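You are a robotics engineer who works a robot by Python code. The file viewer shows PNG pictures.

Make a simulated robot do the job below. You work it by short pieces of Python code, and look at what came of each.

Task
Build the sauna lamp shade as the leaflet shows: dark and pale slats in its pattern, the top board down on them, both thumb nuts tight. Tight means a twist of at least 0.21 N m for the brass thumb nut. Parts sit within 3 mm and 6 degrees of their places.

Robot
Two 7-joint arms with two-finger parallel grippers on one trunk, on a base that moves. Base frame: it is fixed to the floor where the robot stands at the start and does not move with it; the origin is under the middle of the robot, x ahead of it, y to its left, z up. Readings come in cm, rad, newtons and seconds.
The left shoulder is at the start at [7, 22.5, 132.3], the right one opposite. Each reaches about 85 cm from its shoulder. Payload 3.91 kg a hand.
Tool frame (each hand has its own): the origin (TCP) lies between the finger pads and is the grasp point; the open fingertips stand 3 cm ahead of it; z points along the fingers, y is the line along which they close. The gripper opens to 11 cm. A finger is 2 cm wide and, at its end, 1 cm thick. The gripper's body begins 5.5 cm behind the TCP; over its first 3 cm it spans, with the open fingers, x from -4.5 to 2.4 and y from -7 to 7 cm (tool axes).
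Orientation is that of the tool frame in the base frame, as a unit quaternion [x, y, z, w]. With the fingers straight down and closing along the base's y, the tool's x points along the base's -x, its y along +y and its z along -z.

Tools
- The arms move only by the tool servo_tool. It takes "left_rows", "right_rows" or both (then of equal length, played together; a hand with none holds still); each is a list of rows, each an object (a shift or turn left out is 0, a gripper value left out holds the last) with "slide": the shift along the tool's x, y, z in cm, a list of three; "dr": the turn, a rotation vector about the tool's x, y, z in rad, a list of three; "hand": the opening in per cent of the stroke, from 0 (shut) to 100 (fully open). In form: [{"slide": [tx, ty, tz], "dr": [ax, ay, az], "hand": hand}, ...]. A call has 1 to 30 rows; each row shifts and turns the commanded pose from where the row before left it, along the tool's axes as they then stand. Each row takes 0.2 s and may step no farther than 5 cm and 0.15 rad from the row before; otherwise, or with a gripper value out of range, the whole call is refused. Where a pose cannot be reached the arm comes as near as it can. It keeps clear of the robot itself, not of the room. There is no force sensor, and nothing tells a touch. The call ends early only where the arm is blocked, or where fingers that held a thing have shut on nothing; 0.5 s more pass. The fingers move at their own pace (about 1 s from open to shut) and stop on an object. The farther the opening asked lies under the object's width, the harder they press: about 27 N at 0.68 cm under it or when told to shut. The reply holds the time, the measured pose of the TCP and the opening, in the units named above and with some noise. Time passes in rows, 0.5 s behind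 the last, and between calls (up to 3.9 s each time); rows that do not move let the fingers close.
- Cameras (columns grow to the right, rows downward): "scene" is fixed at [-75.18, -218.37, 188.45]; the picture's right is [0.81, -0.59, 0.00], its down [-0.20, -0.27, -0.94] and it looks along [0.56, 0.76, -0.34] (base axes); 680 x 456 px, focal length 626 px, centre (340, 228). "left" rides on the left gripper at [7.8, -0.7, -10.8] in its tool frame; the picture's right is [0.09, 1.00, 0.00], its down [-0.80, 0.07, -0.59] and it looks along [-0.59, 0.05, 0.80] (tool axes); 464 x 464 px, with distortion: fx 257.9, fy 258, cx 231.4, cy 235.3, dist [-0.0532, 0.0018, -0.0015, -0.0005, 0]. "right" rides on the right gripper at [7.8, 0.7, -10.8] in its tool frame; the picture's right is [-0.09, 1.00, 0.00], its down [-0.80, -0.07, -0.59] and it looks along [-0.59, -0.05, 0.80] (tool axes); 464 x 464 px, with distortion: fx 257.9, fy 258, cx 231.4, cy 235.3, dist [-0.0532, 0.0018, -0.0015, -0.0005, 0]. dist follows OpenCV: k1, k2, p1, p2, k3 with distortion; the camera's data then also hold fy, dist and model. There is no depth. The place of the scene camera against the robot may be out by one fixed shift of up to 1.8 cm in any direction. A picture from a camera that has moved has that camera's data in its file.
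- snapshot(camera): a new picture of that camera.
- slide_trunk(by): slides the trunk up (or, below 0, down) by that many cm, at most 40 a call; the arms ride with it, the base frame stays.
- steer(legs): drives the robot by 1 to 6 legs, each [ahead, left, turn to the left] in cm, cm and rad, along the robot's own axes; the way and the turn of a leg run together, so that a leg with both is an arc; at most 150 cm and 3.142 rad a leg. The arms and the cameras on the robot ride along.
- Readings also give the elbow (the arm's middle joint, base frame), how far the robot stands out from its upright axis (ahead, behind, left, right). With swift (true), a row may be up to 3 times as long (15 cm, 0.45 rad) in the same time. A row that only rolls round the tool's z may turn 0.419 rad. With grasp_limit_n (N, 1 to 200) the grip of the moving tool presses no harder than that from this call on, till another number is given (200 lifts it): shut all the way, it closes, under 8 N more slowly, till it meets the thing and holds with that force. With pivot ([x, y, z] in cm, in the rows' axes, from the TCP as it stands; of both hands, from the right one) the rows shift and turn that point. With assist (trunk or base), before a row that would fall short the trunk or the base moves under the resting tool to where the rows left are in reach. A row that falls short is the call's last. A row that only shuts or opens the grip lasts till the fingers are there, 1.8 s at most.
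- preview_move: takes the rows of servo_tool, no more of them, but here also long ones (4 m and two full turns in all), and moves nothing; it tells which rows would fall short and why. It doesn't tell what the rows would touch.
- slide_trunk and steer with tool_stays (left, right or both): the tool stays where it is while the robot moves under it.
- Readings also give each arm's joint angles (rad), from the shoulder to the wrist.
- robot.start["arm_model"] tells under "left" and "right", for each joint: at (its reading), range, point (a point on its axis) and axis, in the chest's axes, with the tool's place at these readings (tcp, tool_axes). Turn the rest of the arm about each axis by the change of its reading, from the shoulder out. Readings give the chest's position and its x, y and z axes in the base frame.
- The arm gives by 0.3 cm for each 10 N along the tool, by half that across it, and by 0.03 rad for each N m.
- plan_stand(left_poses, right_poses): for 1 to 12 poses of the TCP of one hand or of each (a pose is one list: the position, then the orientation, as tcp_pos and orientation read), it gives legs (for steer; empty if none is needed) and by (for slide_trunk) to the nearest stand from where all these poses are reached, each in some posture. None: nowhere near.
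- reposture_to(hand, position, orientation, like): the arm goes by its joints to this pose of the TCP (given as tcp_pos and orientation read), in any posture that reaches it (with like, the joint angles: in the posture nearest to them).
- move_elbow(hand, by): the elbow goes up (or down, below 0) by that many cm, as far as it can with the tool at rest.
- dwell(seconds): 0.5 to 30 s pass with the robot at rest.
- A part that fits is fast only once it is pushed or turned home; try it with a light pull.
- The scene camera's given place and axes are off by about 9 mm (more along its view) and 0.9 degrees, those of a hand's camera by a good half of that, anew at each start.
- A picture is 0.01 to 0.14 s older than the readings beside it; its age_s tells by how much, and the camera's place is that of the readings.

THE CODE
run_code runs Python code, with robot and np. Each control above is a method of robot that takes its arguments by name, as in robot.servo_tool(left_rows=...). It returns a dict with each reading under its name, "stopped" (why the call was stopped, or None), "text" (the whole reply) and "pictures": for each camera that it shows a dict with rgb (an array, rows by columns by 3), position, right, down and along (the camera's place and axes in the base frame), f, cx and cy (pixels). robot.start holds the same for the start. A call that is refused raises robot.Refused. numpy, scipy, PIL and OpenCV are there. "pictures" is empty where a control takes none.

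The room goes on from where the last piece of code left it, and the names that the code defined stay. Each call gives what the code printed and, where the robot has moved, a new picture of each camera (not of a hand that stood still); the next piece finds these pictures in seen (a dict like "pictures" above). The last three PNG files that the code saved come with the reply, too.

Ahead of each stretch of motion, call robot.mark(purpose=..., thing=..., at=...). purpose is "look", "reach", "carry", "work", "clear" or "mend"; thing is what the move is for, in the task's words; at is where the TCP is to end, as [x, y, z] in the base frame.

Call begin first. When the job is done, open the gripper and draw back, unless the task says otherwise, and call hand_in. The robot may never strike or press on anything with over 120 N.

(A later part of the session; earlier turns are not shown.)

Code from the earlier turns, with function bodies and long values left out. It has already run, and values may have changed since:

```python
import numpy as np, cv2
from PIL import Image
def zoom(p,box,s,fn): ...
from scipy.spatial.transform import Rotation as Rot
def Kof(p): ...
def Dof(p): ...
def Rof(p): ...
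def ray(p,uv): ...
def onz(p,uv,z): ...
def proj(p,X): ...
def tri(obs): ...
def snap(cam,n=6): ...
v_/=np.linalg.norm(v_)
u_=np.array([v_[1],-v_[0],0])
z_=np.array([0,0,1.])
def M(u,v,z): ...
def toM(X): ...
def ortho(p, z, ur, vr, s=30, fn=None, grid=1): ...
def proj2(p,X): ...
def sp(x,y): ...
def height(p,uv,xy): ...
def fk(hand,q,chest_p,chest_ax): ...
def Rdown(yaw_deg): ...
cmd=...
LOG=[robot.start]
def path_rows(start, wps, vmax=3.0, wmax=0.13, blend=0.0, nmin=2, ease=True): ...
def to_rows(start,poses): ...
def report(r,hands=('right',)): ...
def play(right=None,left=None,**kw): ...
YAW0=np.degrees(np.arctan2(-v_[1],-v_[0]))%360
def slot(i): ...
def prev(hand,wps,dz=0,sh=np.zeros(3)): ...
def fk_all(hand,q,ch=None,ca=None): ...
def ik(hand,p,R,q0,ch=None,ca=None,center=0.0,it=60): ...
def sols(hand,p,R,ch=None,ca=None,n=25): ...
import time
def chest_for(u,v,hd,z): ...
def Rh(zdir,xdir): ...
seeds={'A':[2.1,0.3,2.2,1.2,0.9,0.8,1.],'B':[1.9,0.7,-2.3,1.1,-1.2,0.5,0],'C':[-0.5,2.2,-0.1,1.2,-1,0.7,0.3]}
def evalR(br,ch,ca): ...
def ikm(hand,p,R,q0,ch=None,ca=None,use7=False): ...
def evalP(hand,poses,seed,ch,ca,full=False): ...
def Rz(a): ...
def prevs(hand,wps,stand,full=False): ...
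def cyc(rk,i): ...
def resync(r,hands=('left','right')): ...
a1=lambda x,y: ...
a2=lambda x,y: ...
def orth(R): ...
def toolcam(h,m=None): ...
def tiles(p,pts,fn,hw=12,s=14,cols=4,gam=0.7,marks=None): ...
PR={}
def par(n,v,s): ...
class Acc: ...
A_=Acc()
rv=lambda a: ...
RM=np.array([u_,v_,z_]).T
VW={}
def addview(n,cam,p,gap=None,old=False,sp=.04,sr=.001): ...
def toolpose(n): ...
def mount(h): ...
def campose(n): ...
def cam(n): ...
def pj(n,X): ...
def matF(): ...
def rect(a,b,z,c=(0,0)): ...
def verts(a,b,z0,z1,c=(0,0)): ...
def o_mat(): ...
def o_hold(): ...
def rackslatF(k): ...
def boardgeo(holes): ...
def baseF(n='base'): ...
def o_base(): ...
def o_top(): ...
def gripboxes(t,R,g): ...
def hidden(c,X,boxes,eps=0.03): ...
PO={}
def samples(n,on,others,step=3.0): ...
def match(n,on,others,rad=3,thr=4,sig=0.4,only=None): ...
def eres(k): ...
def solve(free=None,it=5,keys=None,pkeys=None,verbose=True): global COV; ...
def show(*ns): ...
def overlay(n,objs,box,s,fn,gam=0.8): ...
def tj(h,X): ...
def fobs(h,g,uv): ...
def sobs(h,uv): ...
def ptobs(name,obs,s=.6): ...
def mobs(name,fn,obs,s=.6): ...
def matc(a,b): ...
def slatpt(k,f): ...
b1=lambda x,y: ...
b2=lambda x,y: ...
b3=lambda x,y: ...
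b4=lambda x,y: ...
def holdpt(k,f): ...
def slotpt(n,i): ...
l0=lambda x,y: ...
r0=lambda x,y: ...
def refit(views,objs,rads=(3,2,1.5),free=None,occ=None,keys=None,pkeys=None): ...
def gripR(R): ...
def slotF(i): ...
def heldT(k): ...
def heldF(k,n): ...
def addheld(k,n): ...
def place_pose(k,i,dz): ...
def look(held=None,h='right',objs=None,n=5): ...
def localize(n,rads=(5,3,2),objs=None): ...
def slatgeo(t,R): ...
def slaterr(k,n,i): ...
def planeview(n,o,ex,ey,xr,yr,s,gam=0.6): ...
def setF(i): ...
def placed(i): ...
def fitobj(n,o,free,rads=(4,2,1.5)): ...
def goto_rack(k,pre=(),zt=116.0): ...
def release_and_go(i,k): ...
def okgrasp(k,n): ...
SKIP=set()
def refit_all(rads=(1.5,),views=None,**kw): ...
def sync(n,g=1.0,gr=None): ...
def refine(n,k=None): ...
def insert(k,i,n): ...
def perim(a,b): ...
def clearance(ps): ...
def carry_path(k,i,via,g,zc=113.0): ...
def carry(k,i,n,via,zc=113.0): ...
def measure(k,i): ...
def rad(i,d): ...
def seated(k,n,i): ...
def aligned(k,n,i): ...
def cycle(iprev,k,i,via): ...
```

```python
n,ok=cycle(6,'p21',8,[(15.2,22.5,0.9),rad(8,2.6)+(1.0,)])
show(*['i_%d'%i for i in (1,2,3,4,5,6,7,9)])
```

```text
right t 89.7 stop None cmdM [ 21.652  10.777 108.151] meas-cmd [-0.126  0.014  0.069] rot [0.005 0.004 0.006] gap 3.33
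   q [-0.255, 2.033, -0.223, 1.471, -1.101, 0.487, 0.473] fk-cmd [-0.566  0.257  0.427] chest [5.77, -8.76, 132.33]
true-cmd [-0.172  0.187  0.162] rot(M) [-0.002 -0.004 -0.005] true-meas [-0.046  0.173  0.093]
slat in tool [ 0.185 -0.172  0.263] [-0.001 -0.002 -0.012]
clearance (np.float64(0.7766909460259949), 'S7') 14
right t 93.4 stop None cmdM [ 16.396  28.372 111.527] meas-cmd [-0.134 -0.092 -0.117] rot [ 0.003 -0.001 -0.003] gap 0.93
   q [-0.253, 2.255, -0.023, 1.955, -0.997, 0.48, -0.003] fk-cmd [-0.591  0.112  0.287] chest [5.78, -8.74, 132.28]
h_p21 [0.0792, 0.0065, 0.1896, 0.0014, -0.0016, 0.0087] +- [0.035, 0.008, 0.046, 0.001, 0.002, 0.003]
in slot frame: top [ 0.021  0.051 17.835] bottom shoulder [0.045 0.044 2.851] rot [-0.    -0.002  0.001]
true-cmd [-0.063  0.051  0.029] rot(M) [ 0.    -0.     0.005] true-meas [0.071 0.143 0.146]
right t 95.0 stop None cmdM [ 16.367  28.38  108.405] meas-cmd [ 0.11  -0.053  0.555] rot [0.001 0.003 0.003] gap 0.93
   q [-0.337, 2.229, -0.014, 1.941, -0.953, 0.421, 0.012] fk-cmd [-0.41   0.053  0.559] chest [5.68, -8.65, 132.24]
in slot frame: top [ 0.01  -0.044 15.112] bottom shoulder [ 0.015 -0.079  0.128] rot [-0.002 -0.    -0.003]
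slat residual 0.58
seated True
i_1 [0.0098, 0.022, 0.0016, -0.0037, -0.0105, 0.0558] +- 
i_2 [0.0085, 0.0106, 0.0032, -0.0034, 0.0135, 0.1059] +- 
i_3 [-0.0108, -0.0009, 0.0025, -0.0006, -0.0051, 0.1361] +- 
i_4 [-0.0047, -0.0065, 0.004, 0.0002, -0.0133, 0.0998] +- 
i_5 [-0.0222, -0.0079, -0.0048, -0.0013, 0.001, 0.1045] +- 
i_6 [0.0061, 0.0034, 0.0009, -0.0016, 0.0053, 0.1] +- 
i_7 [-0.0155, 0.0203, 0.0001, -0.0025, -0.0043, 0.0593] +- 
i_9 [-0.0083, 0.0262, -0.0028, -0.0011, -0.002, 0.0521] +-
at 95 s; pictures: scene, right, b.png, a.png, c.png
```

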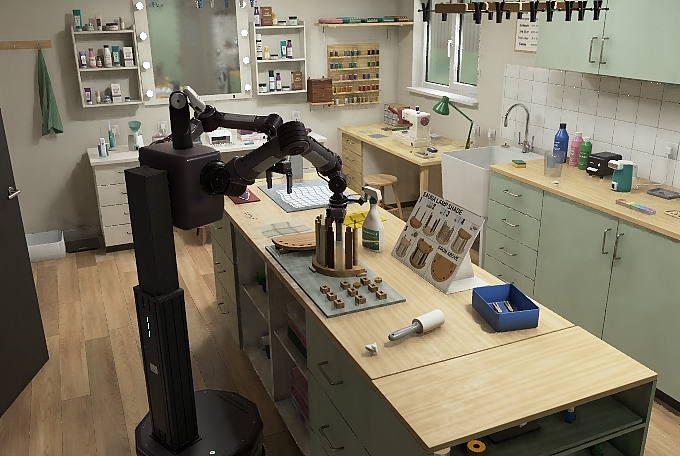

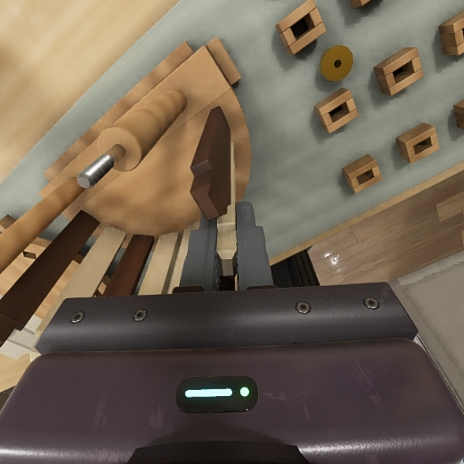

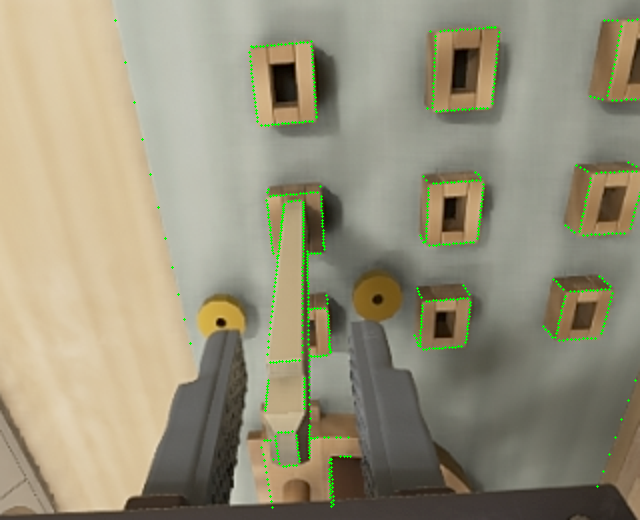

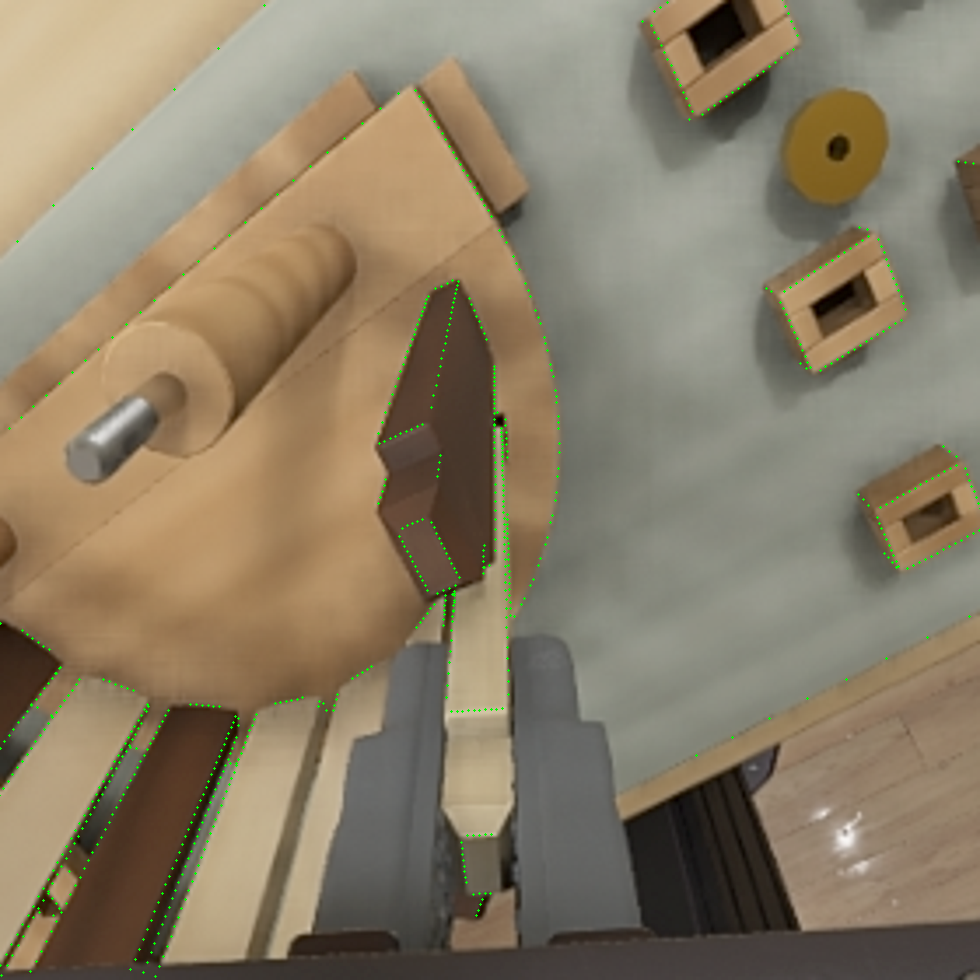

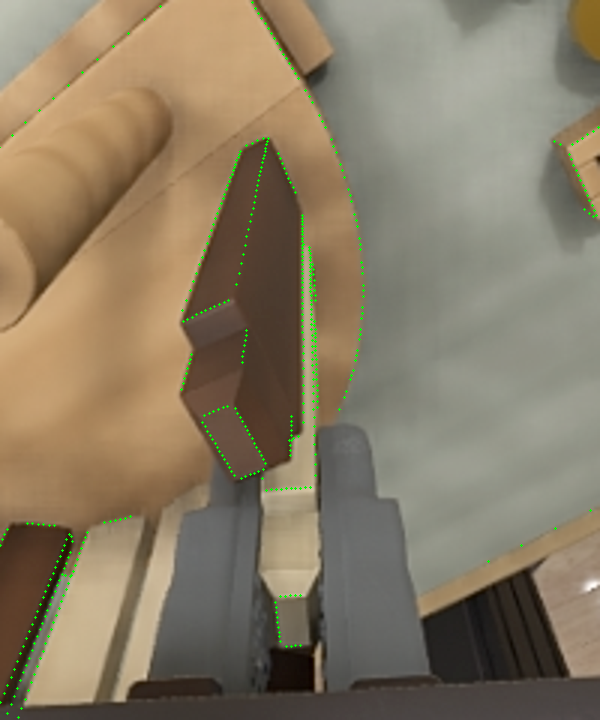

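```python
t0=time.time();refit_all();print(time.time()-t0); show('m_right','m_left','arm_left','sz0','base','top','bsz','ssz','mat','matsz','hsz','fing')
for k in VW:
    if k[0]=='R' and 'v_'+k in PR: print(k,toM(toolpose(k)[0]),PR['v_'+k][0])
tiles([VW[k]['p'] for k in ('L0','L2','R13','R5','R6','R10')],[(163,85),(159,22),(377,170),(440,225),(312,200),(319,210)],'a.png',hw=20,s=10,cols=3)
tb,Rb=baseF('top')
Image.fromarray(planeview('L0',M(2.6,0,0),-v_,z_,(-72,-55),(88,98),70)).save('b.png')
```

```text
n 14272 med 0.28 out 0.0
6.338070869445801
m_right [0.7387, 0.1928, -0.3048, -0.0035, 0.0112, -0.0147] +- [0.026, 0.013, 0.033, 0.0, 0.001, 0.001]
m_left [0.194, -0.1905, 0.1462, -0.0025, -0.0056, -0.0003] +- [0.032, 0.023, 0.036, 0.001, 0.002, 0.002]
arm_left [0.0552, 0.0151, 0.0878, -0.0009, -0.0005, -0.0019] +- [0.083, 0.085, 0.073, 0.002, 0.002, 0.002]
sz0 [108.0536] +- [0.039]
base [21.4785, 36.9106, 93.5217, -0.0118] +- [0.031, 0.034, 0.044, 0.001]
top [14.7722, 65.1439, 94.554, 1.5647] +- [0.05, 0.055, 0.045, 0.001]
bsz [12.1934, 4.0018, 9.987, 20.0104, 1.046, 1.646, 7.4897, 2.0033, 0.3621] +- [0.014, 0.007, 0.011, 0.01, 0.004, 0.006, 0.012, 0.011, 0.006]
ssz [0.9565, 2.5518, 14.9883, 1.6106, 2.0065, 0.5069, 1.1012, 1.5669] +- [0.002, 0.003, 0.016, 0.005, 0.006, 0.003, 0.005, 0.3]
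mat [-0.7461, 0.2216, 90.8133, -0.0086] +- [0.041, 0.043, 0.049, 0.001]
matsz [29.8554, 69.8593] +- [0.036, 0.078]
hsz [2.7153, 3.1522, 2.201] +- [0.006, 0.006, 0.021]
fing [0.9576, 3.1228, 0.0268] +- [0.014, 0.041, 0.014]
R0 [ -8.831  -5.661 114.82 ] [-0.072  0.154 -0.05  -0.     0.001  0.   ]
R1 [  4.19    2.507 118.156] [ 0.038 -0.04   0.024  0.     0.001  0.   ]
R2 [ 21.889   6.982 117.922] [ 0.064 -0.093 -0.073 -0.    -0.    -0.001]
R3 [ 21.121   4.431 114.546] [ 0.04  -0.046  0.059 -0.003 -0.003 -0.003]
R4 [ 21.709   4.478 108.068] [-0.054 -0.001 -0.033 -0.001 -0.     0.001]
R5 [ 17.375  27.131 113.186] [-0.089 -0.042 -0.062  0.    -0.001 -0.002]
R6 [ 19.855  46.765 111.482] [-0.215  0.098  0.021 -0.001 -0.     0.002]
R8 [ 20.314  46.663 108.636] [0. 0. 0. 0. 0. 0.]
R10 [ 20.375  46.771 108.419] [0. 0. 0. 0. 0. 0.]
R11 [ 20.083  46.778 107.779] [-0.222  0.141  0.053 -0.001 -0.001 -0.002]
R12 [ 13.653  10.815 108.091] [ 0.075  0.026  0.076 -0.001  0.     0.001]
R13 [ 13.888  43.481 111.475] [-0.224 -0.013  0.008 -0.001  0.001  0.   ]
R14 [ 14.009  43.536 108.555] [0. 0. 0. 0. 0. 0.]
R15 [ 21.775  17.196 108.23 ] [ 0.06  -0.163 -0.049  0.001  0.    -0.001]
R16 [ 19.596  26.863 111.401] [ 0.23   0.038  0.025 -0.001  0.001 -0.001]
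R17 [ 19.457  27.132 108.8  ] [0. 0. 0. 0. 0. 0.]
R18 [  5.436  11.051 108.224] [ 0.097 -0.03   0.045  0.001 -0.    -0.001]
R19 [ 13.828  30.619 111.393] [ 0.164  0.028 -0.    -0.002 -0.004 -0.   ]
R20 [ 13.488  30.634 108.849] [0. 0. 0. 0. 0. 0.]
R21 [  5.383  17.33  108.333] [-0.091 -0.03  -0.018  0.001  0.    -0.001]
R22 [ 16.679  45.699 111.662] [-0.264 -0.003  0.108 -0.001 -0.001  0.   ]
R23 [ 16.855  45.701 108.671] [0. 0. 0. 0. 0. 0.]
R24 [ 13.52   17.209 108.096] [ 0.012 -0.073 -0.01  -0.001  0.001  0.002]
R25 [ 12.224  40.408 111.143] [-0.184 -0.034 -0.009  0.001  0.    -0.001]
R26 [ 12.03   40.714 108.583] [0. 0. 0. 0. 0. 0.]
R27 [  5.405   4.584 108.388] [ 0.086 -0.006 -0.098 -0.     0.001 -0.001]
R28 [ 11.465  37.163 111.52 ] [ 0.123 -0.032 -0.02  -0.     0.001  0.002]
R29 [ 11.317  37.155 108.955] [0. 0. 0. 0. 0. 0.]
R30 [ 13.301   4.331 108.227] [ 0.046 -0.034 -0.039  0.001  0.    -0.002]
R31 [ 12.235  33.609 111.441] [ 0.074 -0.001  0.007  0.     0.001  0.002]
R32 [ 12.092  33.768 108.747] [0. 0. 0. 0. 0. 0.]
R33 [ 21.434  10.959 108.327] [ 0.005 -0.    -0.043  0.002 -0.001  0.   ]
R34 [ 16.299  28.421 111.57 ] [ 0.273  0.144  0.009  0.    -0.     0.001]
R35 [ 16.157  28.176 108.783] [0. 0. 0. 0. 0. 0.]
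at 95 s; pictures: a.png, b.png
```

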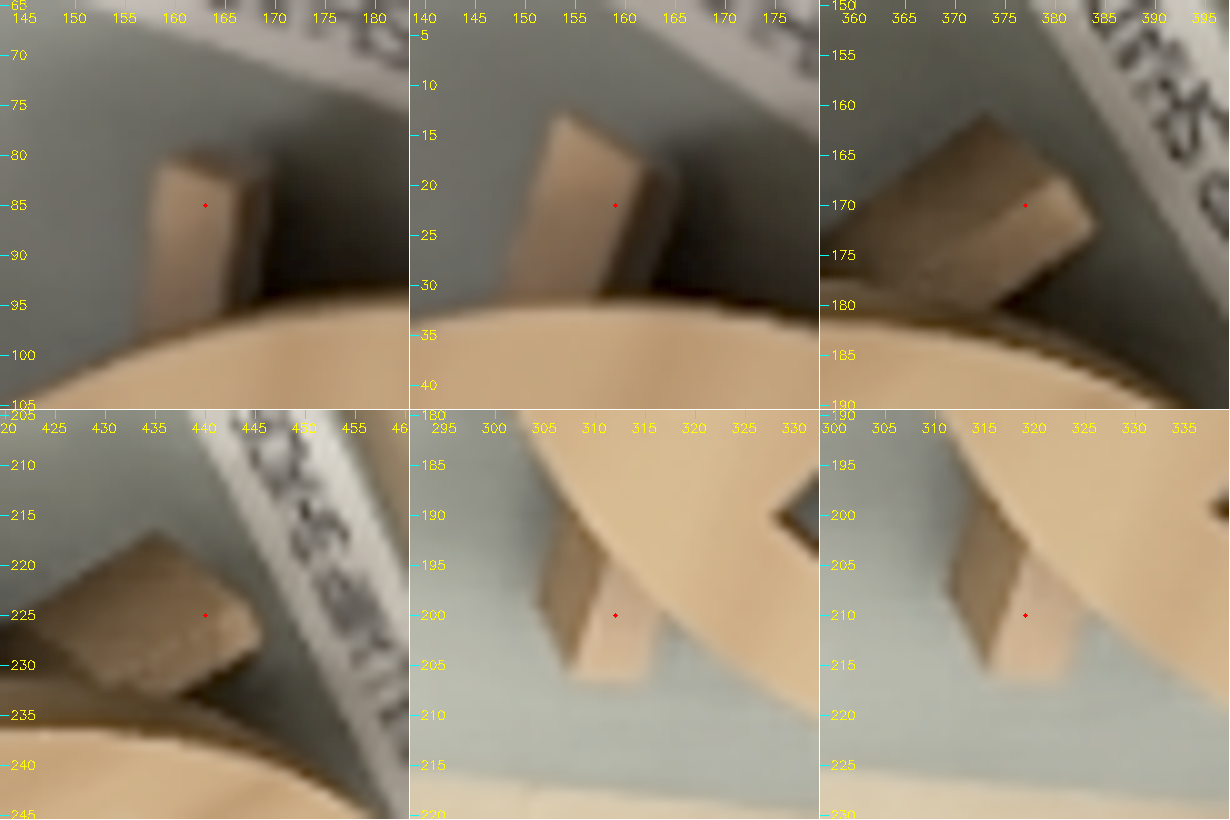

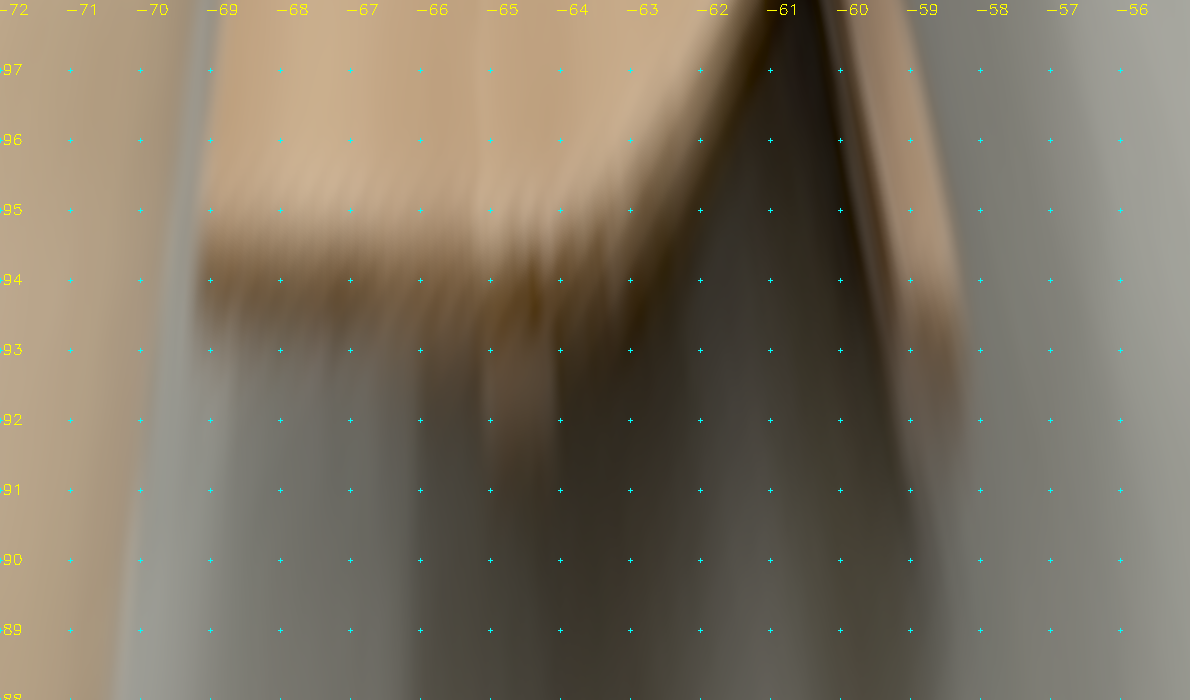

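```python
t,R=toolpose('R3'); a=planeview('R3',t+R[:,0]*0.96,R[:,1],R[:,2],(-8,8),(-7,4),60,0.5)
t,R=toolpose('L0'); b=planeview('L0',t+R[:,0]*0.96,R[:,1],R[:,2],(-8,8),(-7,4),60,0.5)
Image.fromarray(np.vstack([a,b])).save('a.png')
ims=[planeview(k,M(0,0,90.25),u_,v_,(-7,4),vr,40,0.6) for k,vr in (('L0',(52,76)),('L2',(52,76)),('R25',(40,64)),('R27',(0,24)))]
Image.fromarray(np.hstack(ims)).save('b.png')
par('fx0',[0],.3)
def fobs(h,g,uv):
    def f():
        w,z,dg=A_['fing']; y=g/2+dg; x=A_['fx0'][0]
        return ((tj(h,[[x+w,-y,z],[x-w,-y,z],[x+w,y,z],[x-w,y,z]])-np.array(uv))/np.array([[.35,.35],[.35,.9],[.35,.35],[.35,.9]])).ravel()
    return f
PO['f1']=fobs('right',11,[(140.4,208.6),(147.9,232.3),(315.9,196.8),(312.3,223.2)])
PO['f2']=fobs('right',6.8,[(172.7,206),(178.5,230.5),(282,198.7),(280.5,224.8)])
PO['f3']=fobs('left',11,[(140.2,180.3),(144.3,208),(326,195.5),(317.5,221.5)])
import copy; SAVE=copy.deepcopy(PR)
for k in PR:
    if k.startswith('h_'): PR[k][2][0]=.5
solve(it=4); show('m_right','m_left','fx0','fing','base')
for k in VW:
    if k[0]=='R' and k not in SKIP: print(k,round(np.degrees(np.arctan2(VW[k]['Rt'][1,0],VW[k]['Rt'][0,0]))%360),VW[k]['Rt'].T@PR['v_'+k][0][:3])
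```

```text
n 14272 med 0.28 out 0.0
m_right [0.9611, 0.1775, -0.2689, -0.0036, 0.0112, -0.0159] +- [0.045, 0.013, 0.034, 0.0, 0.001, 0.001]
m_left [0.4237, -0.1879, 0.1756, -0.0025, -0.0053, -0.0008] +- [0.051, 0.023, 0.037, 0.001, 0.002, 0.002]
fx0 [0.2836] +- [0.054]
fing [0.9455, 3.0747, -0.0009] +- [0.014, 0.054, 0.018]
base [21.4508, 36.7737, 93.4448, -0.0105] +- [0.032, 0.041, 0.046, 0.001]
R0 180 [0.014 0.026 0.041]
R1 235 [-0.028 -0.015 -0.034]
R2 247 [ 0.03  -0.136  0.063]
R3 258 [ 0.014 -0.059 -0.062]
R4 257 [-0.01   0.042  0.039]
R5 217 [ 0.021 -0.059  0.058]
R6 178 [ 0.079 -0.014 -0.024]
R11 178 [ 0.084  0.024 -0.05 ]
R12 257 [-0.064 -0.058 -0.071]
R13 217 [ 0.116  0.08  -0.01 ]
R15 257 [ 0.104 -0.089  0.055]
R16 337 [ 0.003  0.035 -0.026]
R18 257 [-0.004 -0.079 -0.042]
R19 297 [-0.056 -0.032 -0.   ]
R21 257 [0.027 0.112 0.024]
R22 197 [ 0.148 -0.006 -0.112]
R24 257 [ 0.038 -0.013  0.014]
R25 237 [0.07  0.135 0.01 ]
R27 257 [-0.017 -0.073  0.103]
R28 257 [-0.054 -0.08   0.018]
R30 257 [ 0.01  -0.052  0.044]
R31 277 [-0.064  0.018 -0.008]
R33 257 [-0.034 -0.008  0.047]
R34 318 [-0.043 -0.139 -0.01 ]
at 95 s; pictures: a.png, b.png
```

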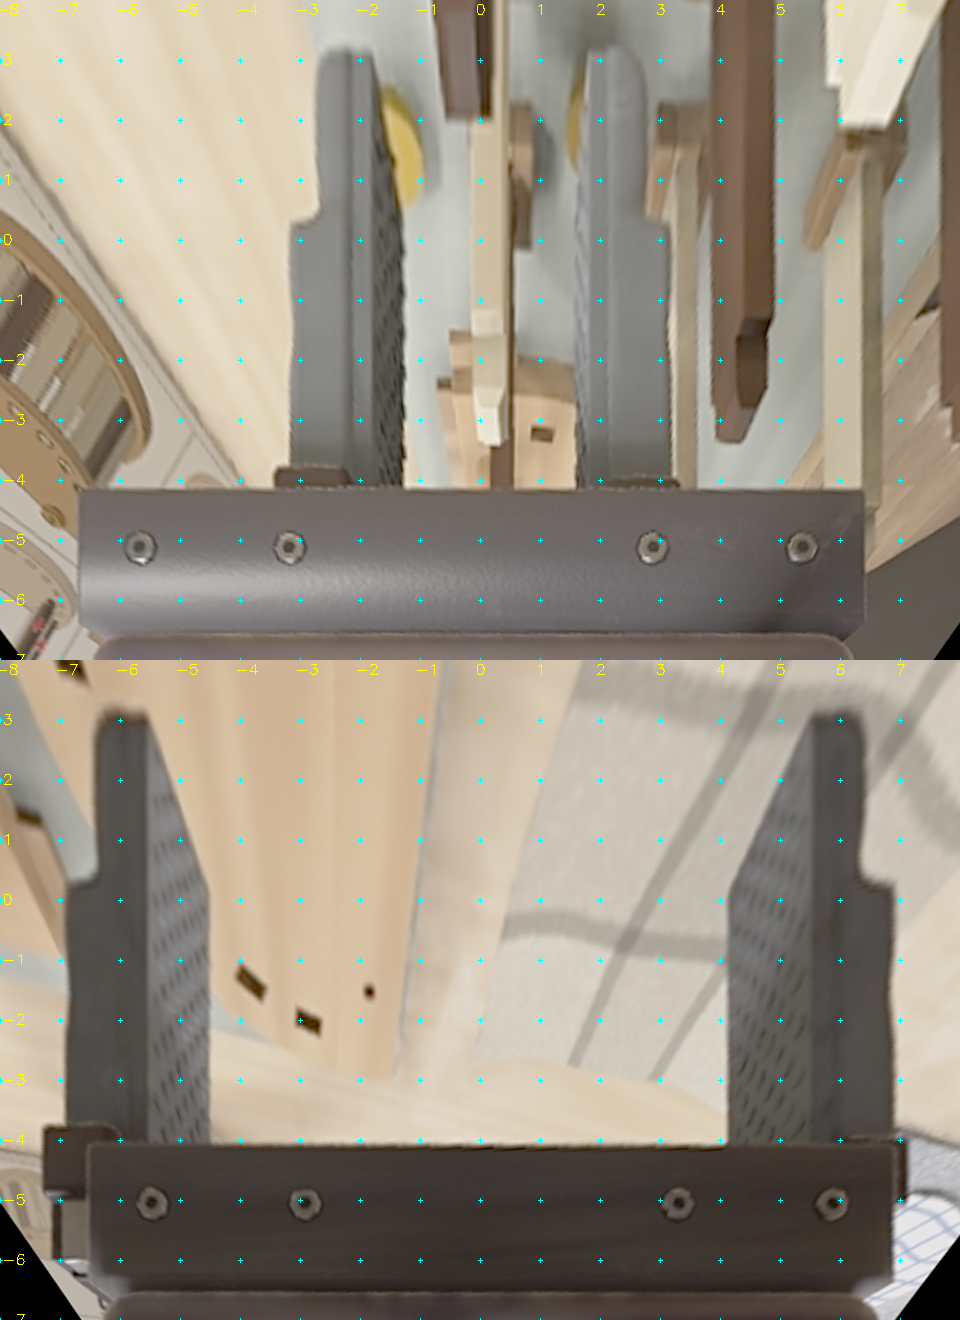

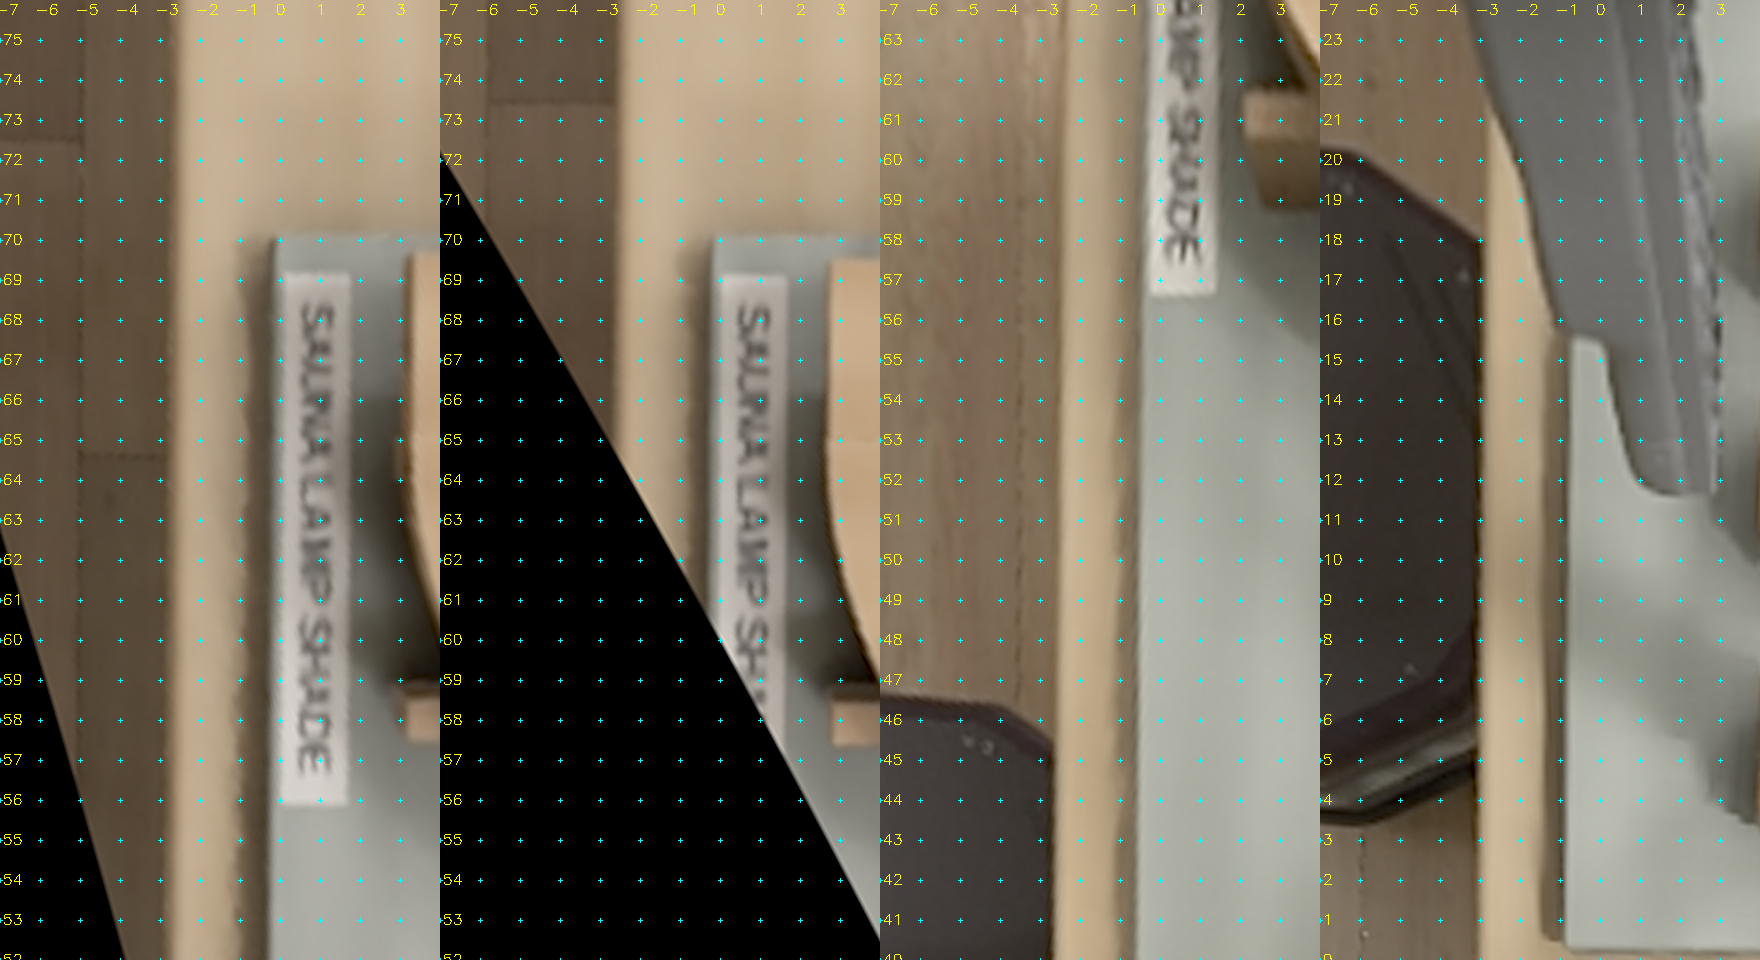

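```python
refit_all(); show('m_right','base','top','mat','sz0','fx0','screw')
tb,Rb=baseF('top'); t0b,R0b=baseF()
GB=np.array([1.6,12.2+0.3,-0.6])  # grip point in the board frame (finger centre)
for sg in (1,-1):
    Rgb=Rh(np.array([0,-1.,0]),np.array([sg*1.,0,0]))
    g=tb+Rb@(GB-Rgb[:,0]*0.28); Rg=Rb@Rgb; e=t0b+z_*16.25+R0b@(GB-Rgb[:,0]*0.28); Re=R0b@Rgb
    print(toM(g),toM(e))
    w=[(g-Rg[:,2]*9+z_*8,Rg),(g-Rg[:,2]*7,Rg),(g,Rg),(g+z_*21,Rg),(M(14,62,115),Rz(-45)@Rg),(e+z_*6,Re),(e,Re),(e-Re[:,2]*8,Re)]
    print(sg,prev('left',w))
    c=(np.array(LOG[-1]['chest position']),np.array(LOG[-1]['chest axes']))
    m,q=evalP('left',w,[0,0.3,-0.5,1.2,0,0,-1 if sg>0 else 2],*c,full=True); print(m);print(q)
print(toM(onz(cam('S0'),(373,252),90.2)))
print(LOG[-1]['text'])
```

```text
n 14492 med 0.28 out 0.0
m_right [0.9606, 0.1763, -0.2633, -0.0036, 0.0113, -0.016] +- [0.045, 0.013, 0.033, 0.0, 0.001, 0.001]
base [21.4488, 36.7709, 93.4399, -0.0105] +- [0.031, 0.041, 0.045, 0.001]
top [14.6926, 65.0356, 94.4712, 1.5662] +- [0.051, 0.057, 0.046, 0.001]
mat [-0.7553, 0.0006, 90.7293, -0.0072] +- [0.041, 0.057, 0.05, 0.001]
sz0 [107.9949] +- [0.039]
fx0 [0.2856] +- [0.054]
screw [2.4609, -6.0729, 2.5312, 4.6048] +- [0.09, 0.067, 0.032, 0.058]
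[ 2.199 66.414 93.871] [ 22.9    49.256 109.09 ]
1 left hand would fall short: row 1, 2, 3, 4, 5, 6, 7, 8 (row 1: joint 5, 7 at its end (1 is at the shoulder); short by 11.1 cm and 1.169 rad; the last pose is in reach with the trunk moved by -10.0 cm; with assist the robot looks for a place from which the rows are in reach)
[ 0.41   0.698  0.794  0.277  0.78  -9.    -9.    -9.   ]
[[ 0.083  0.707 -1.486  2.104  1.056 -0.04  -1.36 ]
 [-0.176  0.526 -1.124  1.815  0.768  0.183 -1.321]
 [-0.044  0.393 -1.073  1.68   0.672  0.113 -1.298]
 [ 0.723  0.597 -1.698  2.237  1.189 -0.609 -1.334]
 [ 1.294  0.602 -1.785  1.733  0.302  0.106 -0.286]
 [ 1.286 -0.424 -1.692  0.123  0.002  1.429 -0.256]
 [ 1.197 -0.412 -1.725  0.122  0.001  1.419 -0.341]
 [ 1.216 -0.296 -1.72   0.122  0.001  1.535 -0.341]]
[ 2.201 66.974 93.871] [ 23.46   49.251 109.09 ]
-1 left hand would fall short: row 1, 6, 7, 8 (row 1: joint 5, 7 at its end (1 is at the shoulder); short by 18.7 cm and 1.571 rad; the last pose is in reach with the trunk moved by -15.0 cm; with assist the robot looks for a place from which the rows are in reach)
[ 0.406  0.695  0.804  0.273  0.78  -9.    -9.    -9.   ]
[[ 0.096  0.725 -1.492  2.107  1.06  -0.043  1.799]
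 [-0.169  0.541 -1.124  1.818  0.771  0.18   1.835]
 [-0.046  0.403 -1.061  1.684  0.662  0.115  1.851]
 [ 0.758  0.618 -1.725  2.24   1.193 -0.615  1.837]
 [ 1.294  0.602 -1.785  1.733  0.302  0.106  2.855]
 [ 1.288 -0.425 -1.691  0.122  0.001  1.422  2.887]
 [ 1.201 -0.412 -1.722  0.122  0.002  1.421  2.804]
 [ 1.219 -0.297 -1.717  0.122  0.001  1.537  2.803]]
[39.4   45.077 90.2  ]
time: 95.0
left_tcp_pos: [55.17, 1.97, 117.63]
left_orientation: [-0.107, 0.994, 0.001, 0.0]
left_finger_gap: 11.0
left_joint angles: [2.032, 0.108, -1.845, 1.347, -1.463, 0.49, 2.772]
left_elbow: [33.41, 22.09, 145.19]
right_tcp_pos: [54.57, -41.43, 108.96]
right_orientation: [0.931, -0.365, 0.002, 0.001]
right_finger_gap: 0.93
right_joint angles: [-0.337, 2.229, -0.014, 1.941, -0.953, 0.421, 0.012]
right_elbow: [29.44, -50.36, 148.86]
right joints allow a turn about the tool's z of: [3.142, -3.142]
trunk travel left (down, up): [-81.8, 12.2]
robot x, y, heading: [5.09, -8.67, 0.212]
stands out: [56.0, 26.5, 30.8, 54.1]
chest position: [5.68, -8.65, 132.24]
chest axes: [[0.9771, 0.2127, -0.003], [-0.2127, 0.9771, 0.001], [0.0031, -0.0003, 1.0]]
at 95 s; pictures: scene
```

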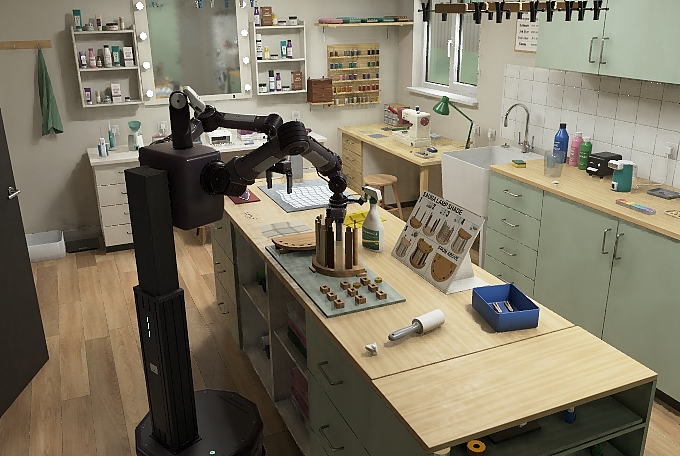

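```python
Rgb=Rh(np.array([0,-1.,0]),np.array([1.,0,0]))
g=tb+Rb@(GB-Rgb[:,0]*0.28); Rg=Rb@Rgb; e=t0b+z_*16.25+R0b@(GB-Rgb[:,0]*0.28); Re=R0b@Rgb
LW=[(g-Rg[:,2]*7,Rg),(g,Rg),(g+z_*10,Rg),(M(14,62,115),Rz(-45)@Rg),(e+z_*6,Re),(e,Re),(e-Re[:,2]*6,Re)]
RW=[(M(17,28,123),Rdown(335)),(M(26.3,16.5,95),Rdown(YAW0+90)),(M(23.4,29.3,114),Rdown(YAW0)),(M(23.5,44.2,118),Rdown(YAW0)),(M(23.5,44.2,113),Rdown(YAW0))]
for st in [(-38.7,50,0.22,132.3),(-38.7,50,0.1,132.3),(-38.7,50,0.05,132.3),(-38.7,50,0,132.3),(-36,50,0.1,132.3),(-36,54,0.05,132.3),(-38.7,55,0,132.3),(-36,50,0.1,126),(-38.7,50,0.08,126)]:
    c=chest_for(*st)
    m,q=evalP('left',LW,[0,0.5,-1.1,1.8,0.7,0,-1.3],*c,full=True)
    print(st,'L',np.maximum(m,-9).round(2),'R',np.maximum(evalP('right',RW,seeds['C'],*c),-9).round(2))
    print('    ',prevs('right',RW[:2]+[(M(26.3,16.5,118),Rdown(YAW0+90))]+RW[3:],st))
```

```text
(-38.7, 50, 0.22, 132.3) L [ 0.7   0.8   0.53  0.79 -9.   -9.   -9.  ] R [0.22 0.13 0.31 0.11 0.16]
     every row is in reach
(-38.7, 50, 0.1, 132.3) L [ 0.66  0.77  0.47  0.66  0.33 -9.    0.16] R [ 0.18  0.01  0.22 -0.03  0.  ]
     right hand would fall short: row 4 (row 4: joint 2, 5 at its end (1 is at the shoulder); short by 1.0 cm and 0.052 rad; another po
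(-38.7, 50, 0.05, 132.3) L [0.64 0.75 0.44 0.61 0.45 0.33 0.44] R [ 0.16 -0.03  0.17 -0.1  -0.07]
     right hand would fall short: row 2, 4, 5 (row 2: joint 1, 2 at its end (1 is at the shoulder); short by 0.7 cm and 0.0 rad; anothe
(-38.7, 50, 0, 132.3) L [0.63 0.73 0.42 0.57 0.56 0.46 0.57] R [ 0.13 -0.07  0.12 -0.18 -0.15]
     right hand would fall short: row 2, 4, 5 (row 2: joint 1, 2 at its end (1 is at the shoulder); short by 2.2 cm and 0.017 rad; anot
(-36, 50, 0.1, 132.3) L [0.62 0.72 0.41 0.56 0.48 0.39 0.49] R [0.2  0.09 0.26 0.02 0.06]
     every row is in reach
(-36, 54, 0.05, 132.3) L [0.64 0.73 0.43 0.52 0.49 0.41 0.53] R [0.2  0.03 0.25 0.03 0.07]
     every row is in reach
(-38.7, 55, 0, 132.3) L [0.67 0.72 0.46 0.61 0.45 0.34 0.48] R [ 0.16 -0.1   0.17 -0.07 -0.04]
     right hand would fall short: row 2, 4, 5 (row 2: joint 1, 2 at its end (1 is at the shoulder); short by 2.4 cm and 0.017 rad; anot
(-36, 50, 0.1, 126) L [0.41 0.52 0.24 0.47 0.53 0.48 0.59] R [ 0.1   0.27  0.18 -0.06  0.01]
     right hand would fall short: row 4 (row 4: joint 2, 5 at its end (1 is at the shoulder); short by 3.5 cm and 0.192 rad; another po
(-38.7, 50, 0.08, 126) L [0.44 0.56 0.29 0.56 0.46 0.39 0.49] R [ 0.07  0.15  0.12 -0.14 -0.07]
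     right hand would fall short: row 4, 5 (row 4: joint 2, 5 at its end (1 is at the shoulder); short by 9.4 cm and 0.524 rad; another
at 95 s; pictures: scene
```

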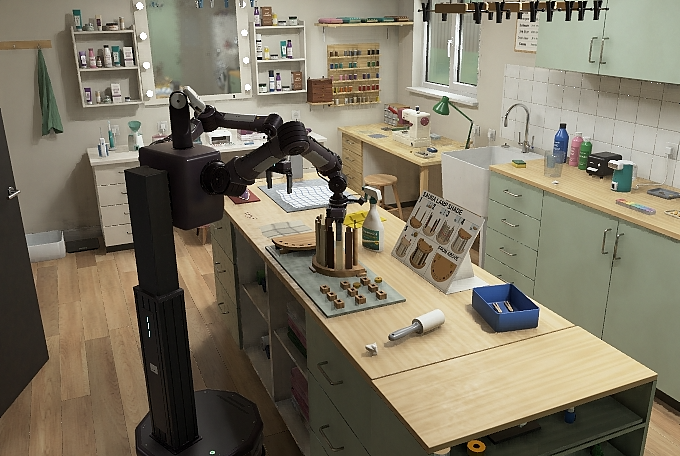

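```python
for uv in [(324,150),(335,115),(345,192),(370,207),(400,85)]: print(toM(onz(cam('R1'),uv,22)),np.linalg.norm(onz(cam('R1'),uv,22)[:2]))
LW=[(g-Rg[:,2]*5,Rg),(g,Rg),(g+z_*6,Rg),(g+z_*18+u_*6,Rz(-10)@Rg),(M(14,62,115),Rz(-45)@Rg),(e+z_*6,Re),(e,Re),(e-Re[:,2]*6,Re)]
for st in [(-34,53,0.13,132.3),(-34,50,0.17,132.3),(-35,52,0.14,132.3),(-33,52,0.17,132.3)]:
    c=chest_for(*st)
    m,q=evalP('left',LW,[0,0.5,-1.1,1.8,0.7,0,-1.3],*c,full=True)
    print(st,'L',np.maximum(m,-9).round(2),'R',np.maximum(evalP('right',RW,seeds['C'],*c),-9).round(2))
    print('    ',prevs('right',RW[:2]+[(M(26.3,16.5,118),Rdown(YAW0+90))]+RW[3:],st))
c=chest_for(-34,52,0.15,132.3); q0=np.array(LOG[-1]['left_joint angles'])
for sg in (1,-1):
    Rq=Rb@Rh(np.array([0,-1.,0]),np.array([sg*1.,0,0]))
    qh,m=ikm('left',M(-3,66.5,100),Rq,[0,0.5,-1.1,1.8,0.7,0,-1.3 if sg>0 else 1.8],*c);print(qh,m)
    for s in np.linspace(0,1,9):
        p,R,pts,_=fk_all('left',q0+(qh-q0)*s,*c); print(round(s,2),toM(p),RM.T@R[:,2],RM.T@R[:,0],toM(pts[3]))
```

```text
[-20.03   42.413  22.   ] 29.586577886869627
[-27.708  30.826  22.   ] 31.896265191767128
[-23.7    65.993  22.   ] 23.66163372932433
[-33.067  79.621  22.   ] 25.725776858694957
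[-52.879  31.034  22.   ] 27.132150329427446
(-34, 53, 0.13, 132.3) L [0.65 0.72 0.53 0.32 0.53 0.44 0.36 0.48] R [0.22 0.19 0.32 0.13 0.18]
     every row is in reach
(-34, 50, 0.17, 132.3) L [0.64 0.72 0.52 0.33 0.56 0.43 0.34 0.44] R [0.22 0.24 0.32 0.12 0.17]
     every row is in reach
(-35, 52, 0.14, 132.3) L [0.66 0.73 0.54 0.34 0.57 0.4  0.31 0.42] R [0.22 0.17 0.31 0.11 0.16]
     every row is in reach
(-33, 52, 0.17, 132.3) L [0.64 0.71 0.52 0.31 0.53 0.43 0.35 0.46] R [0.22 0.28 0.33 0.16 0.21]
     every row is in reach
[-0.142  0.658 -1.333  2.067  1.02   0.088 -1.421] 0.4459751945795677
0.0 [ 13.786  69.946 117.857] [ 0.004  0.002 -1.   ] [-0.935 -0.355 -0.005] [-10.301  86.454 145.168]
0.12 [ 12.782  62.02  108.781] [-0.034 -0.335 -0.942] [-0.956  0.285 -0.067] [ -8.895  89.159 137.502]
0.25 [  9.956  53.868 103.952] [-0.048 -0.655 -0.754] [-0.668  0.583 -0.464] [ -9.586  91.055 129.562]
0.38 [  7.182  47.577 103.083] [ 0.017 -0.884 -0.467] [-0.268  0.446 -0.854] [-12.338  92.148 122.026]
0.5 [  5.608  44.695 104.49 ] [ 0.185 -0.971 -0.154] [ 0.156  0.184 -0.971] [-16.92   92.514 115.521]
0.62 [  5.154  45.842 105.975] [ 0.437 -0.895  0.092] [ 0.51   0.162 -0.845] [-22.935  92.294 110.565]
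0.75 [  4.629  50.654 105.839] [ 0.709 -0.675  0.204] [ 0.619  0.457 -0.638] [-29.859  91.679 107.514]
0.88 [  2.36   58.022 103.578] [ 0.919 -0.359  0.162] [ 0.394  0.835 -0.384] [-37.1    90.883 106.53 ]
1.0 [ -3.   66.5 100. ] [ 1.    -0.005  0.   ] [0.005 1.    0.   ] [-44.06   90.125 107.566]
[-0.143  0.657 -1.332  2.067  1.019  0.089  1.721] 0.44664808765002273
0.0 [ 13.786  69.946 117.857] [ 0.004  0.002 -1.   ] [-0.935 -0.355 -0.005] [-10.301  86.454 145.168]
0.12 [ 12.784  62.017 108.78 ] [-0.034 -0.335 -0.942] [-0.995 -0.081  0.064] [ -8.893  89.157 137.499]
0.25 [  9.961  53.86  103.952] [-0.048 -0.655 -0.754] [-0.997  0.071  0.001] [ -9.584  91.051 129.556]
0.38 [  7.191  47.567 103.087] [ 0.016 -0.884 -0.467] [-0.993  0.042 -0.114] [-12.337  92.141 122.017]
0.5 [  5.621  44.687 104.498] [ 0.185 -0.971 -0.154] [-0.97  -0.156 -0.185] [-16.921  92.504 115.51 ]
0.62 [  5.169  45.84  105.984] [ 0.437 -0.895  0.093] [-0.88  -0.446 -0.163] [-22.938  92.282 110.554]
0.75 [  4.641  50.658 105.844] [ 0.709 -0.675  0.205] [-0.677 -0.732 -0.073] [-29.866  91.663 107.503]
0.88 [  2.365  58.027 103.579] [ 0.919 -0.359  0.162] [-0.365 -0.931  0.008] [-37.111  90.864 106.519]
1.0 [ -3.   66.5 100. ] [ 1.    -0.005  0.   ] [-0.005 -1.    -0.   ] [-44.074  90.103 107.558]
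at 95 s; pictures: scene
```

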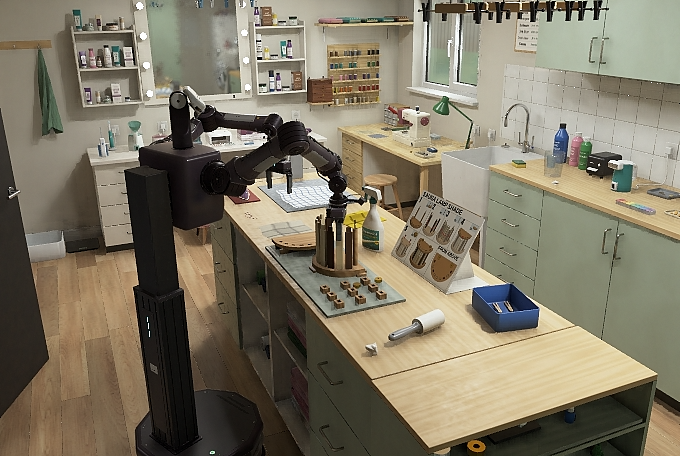

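```python
ST=(-33.5,52,0.165,132.3)
def Rzx(z,x):
    z=RM@np.array(z,float);z/=np.linalg.norm(z);x=RM@np.array(x,float);x-=z*(x@z);x/=np.linalg.norm(x);return Rh(z,x)
for sg in (1,-1):
    Rgb=Rh(np.array([0,-1.,0]),np.array([sg*1.,0,0]))
    g=tb+Rb@(GB-Rgb[:,0]*0.28); Rg=Rb@Rgb; e=t0b+z_*16.25+R0b@(GB-Rgb[:,0]*0.28); Re=R0b@Rgb
    tail=[(g-Rg[:,2]*4.5,Rg),(g,Rg),(g+z_*6,Rg),(g+z_*21+u_*7,Rg),(M(16,60,115),Rz(-45)@Rg),(e+z_*6,Re),(e,Re),(e-Re[:,2]*6,Re)]
    for zi,xi in ([((0.3,-0.8,-0.5),(0.2,0.5,-0.8)),((0.4,-0.6,-0.6),(0,0.7,-0.7)),((0.2,-0.97,-0.15),(0.15,0.2,-1))] if sg>0 else [((0.3,-0.8,-0.5),(-1,-0.3,0)),((0.45,-0.6,-0.6),(-.8,-0.6,0)),((0.55,-0.45,-0.65),(-.7,-0.7,0)),((0.2,-0.97,-0.15),(-1,-0.15,0))]):
        print(sg,zi,prevs('left',[(M(5,67,108),Rzx(zi,xi)),(M(-3.5,67,98),Rg)]+tail,ST))
for y in (320,337):
    print(prev('right',[(M(16.3,28.4,116),Rdown(318)),(M(11.3,35,124),Rdown(y))]))
```

```text
1 (0.3, -0.8, -0.5) every row is in reach
1 (0.4, -0.6, -0.6) every row is in reach
1 (0.2, -0.97, -0.15) every row is in reach
-1 (0.3, -0.8, -0.5) every row is in reach
-1 (0.45, -0.6, -0.6) every row is in reach
-1 (0.55, -0.45, -0.65) left hand would fall short: row 1, 2 (row 1: joint 5, 7 at its end (1 is at the shoulder); short by 9.1 cm and 0.611 rad; another 
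-1 (0.2, -0.97, -0.15) every row is in reach
every row is in reach
every row is in reach
at 95 s; pictures: scene
```

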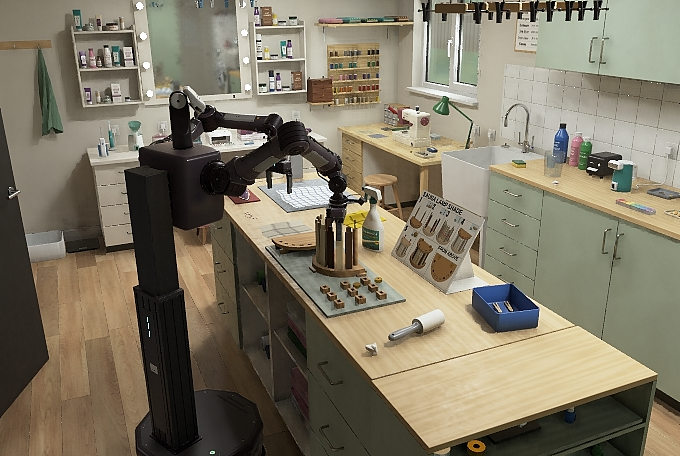

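```python
placed(8); PR['i_8'][0][5]=PR['i_8'][1][5]=0.08; PR['i_8'][2][5]=.06
p,Rt,_=cmd['right']
robot.mark(purpose='clear',thing='pale slat',at=M(11.3,35,124).tolist())
pre=[(p+z_*0.25,Rt,0.),(p+z_*0.25,Rt,30.)]
r=play(right=pre+path_rows(pre[-1],[(np.r_[p[:2],116.5],Rt,30),(M(11.5,34.5,124),Rdown(337),45)],blend=2))
cur=LOG[-1]['robot x, y, heading']; tgt=M(ST[0],ST[1],0); th=ST[2]-cur[2]
d=Rot.from_euler('z',-(cur[2]+th/2)).as_matrix()@(tgt-np.array([cur[0],cur[1],0])); print(d,th)
robot.mark(purpose='reach',thing='top board',at=g.tolist())
r=robot.steer(legs=[[float(d[0]),float(d[1]),float(th)]]); print(r['text']); LOG.append(r); resync(r)
n=look(); localize(n); refine(n); NTOP=n
show('v_'+n,*['i_%d'%i for i in range(1,10)])
overlay(n,VW[n]['objs'],(20,0,440,300),3,'a.png')
print(toM(cmd['right'][0]),toM(cmd['left'][0]))
```

```text
right t 98.1 stop None cmdM [ 11.5  34.5 124. ] meas-cmd [ 0.165 -0.108 -0.09 ] rot [-0.002  0.     0.003] gap 4.84
   q [-0.033, 2.409, 0.187, 2.063, -1.185, 0.766, -0.204] fk-cmd [-0.456  0.07   0.209] chest [5.8, -8.66, 132.38]
[ 5.778 -0.074  0.   ] -0.046999999999999986
time: 99.7
left_tcp_pos: [61.59, 0.58, 117.56]
left_orientation: [-0.084, 0.996, 0.001, -0.002]
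left_finger_gap: 11.0
left_joint angles: [2.03, 0.108, -1.845, 1.349, -1.463, 0.489, 2.775]
left_elbow: [40.44, 21.78, 145.31]
right_tcp_pos: [55.51, -35.53, 123.92]
right_orientation: [0.974, -0.224, 0.0, 0.001]
right_finger_gap: 4.84
right_joint angles: [-0.031, 2.409, 0.187, 2.065, -1.185, 0.766, -0.202]
right_elbow: [27.46, -47.72, 154.76]
trunk travel left (down, up): [-81.9, 12.1]
robot x, y, heading: [10.86, -7.55, 0.168]
stands out: [56.3, 26.5, 30.7, 50.5]
chest position: [11.69, -7.76, 132.45]
chest axes: [[0.9861, 0.1663, -0.0061], [-0.1663, 0.9861, 0.0017], [0.0063, -0.0007, 1.0]]
v_R36 [0.1541, 0.0987, 0.0094, -0.0005, 0.0004, -0.001] +- [0.015, 0.012, 0.012, 0.0, 0.001, 0.0]
i_1 [0.0108, 0.0385, 0.0012, -0.0031, -0.0036, 0.0245] +- [0.007, 0.006, 0.001, 0.001, 0.003, 0.013]
i_2 [-0.0013, 0.0214, 0.0026, -0.0008, 0.0091, 0.0845] +- [0.02, 0.012, 0.001, 0.003, 0.009, 0.047]
i_3 [0.0023, -0.0023, 0.0007, -0.0024, -0.0013, 0.1304] +- [0.012, 0.007, 0.001, 0.001, 0.005, 0.024]
i_4 [-0.0148, 0.0071, 0.0008, -0.0004, -0.0221, 0.0718] +- [0.02, 0.019, 0.002, 0.002, 0.011, 0.058]
i_5 [0.0028, -0.0178, 0.0008, -0.0015, -0.015, 0.1002] +- [0.022, 0.023, 0.002, 0.002, 0.013, 0.054]
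i_6 [0.0202, 0.0454, 0.0015, -0.0001, -0.0104, 0.1015] +- [0.029, 0.025, 0.002, 0.003, 0.014, 0.059]
i_7 [-0.0123, 0.0211, -0.0002, -0.0022, -0.0028, 0.062] +- [0.006, 0.008, 0.001, 0.0, 0.002, 0.013]
i_8 [0.0063, -0.005, -0.0006, -0.0012, 0.0024, 0.0818] +- [0.033, 0.028, 0.002, 0.003, 0.014, 0.059]
i_9 [-0.0091, 0.018, -0.0023, -0.0004, -0.0003, 0.0517] +- [0.005, 0.006, 0.0, 0.0, 0.002, 0.01]
[ 16.139  34.292 123.92 ] [ 14.392  70.869 117.56 ]
at 100 s; pictures: scene, right, left, a.png
```

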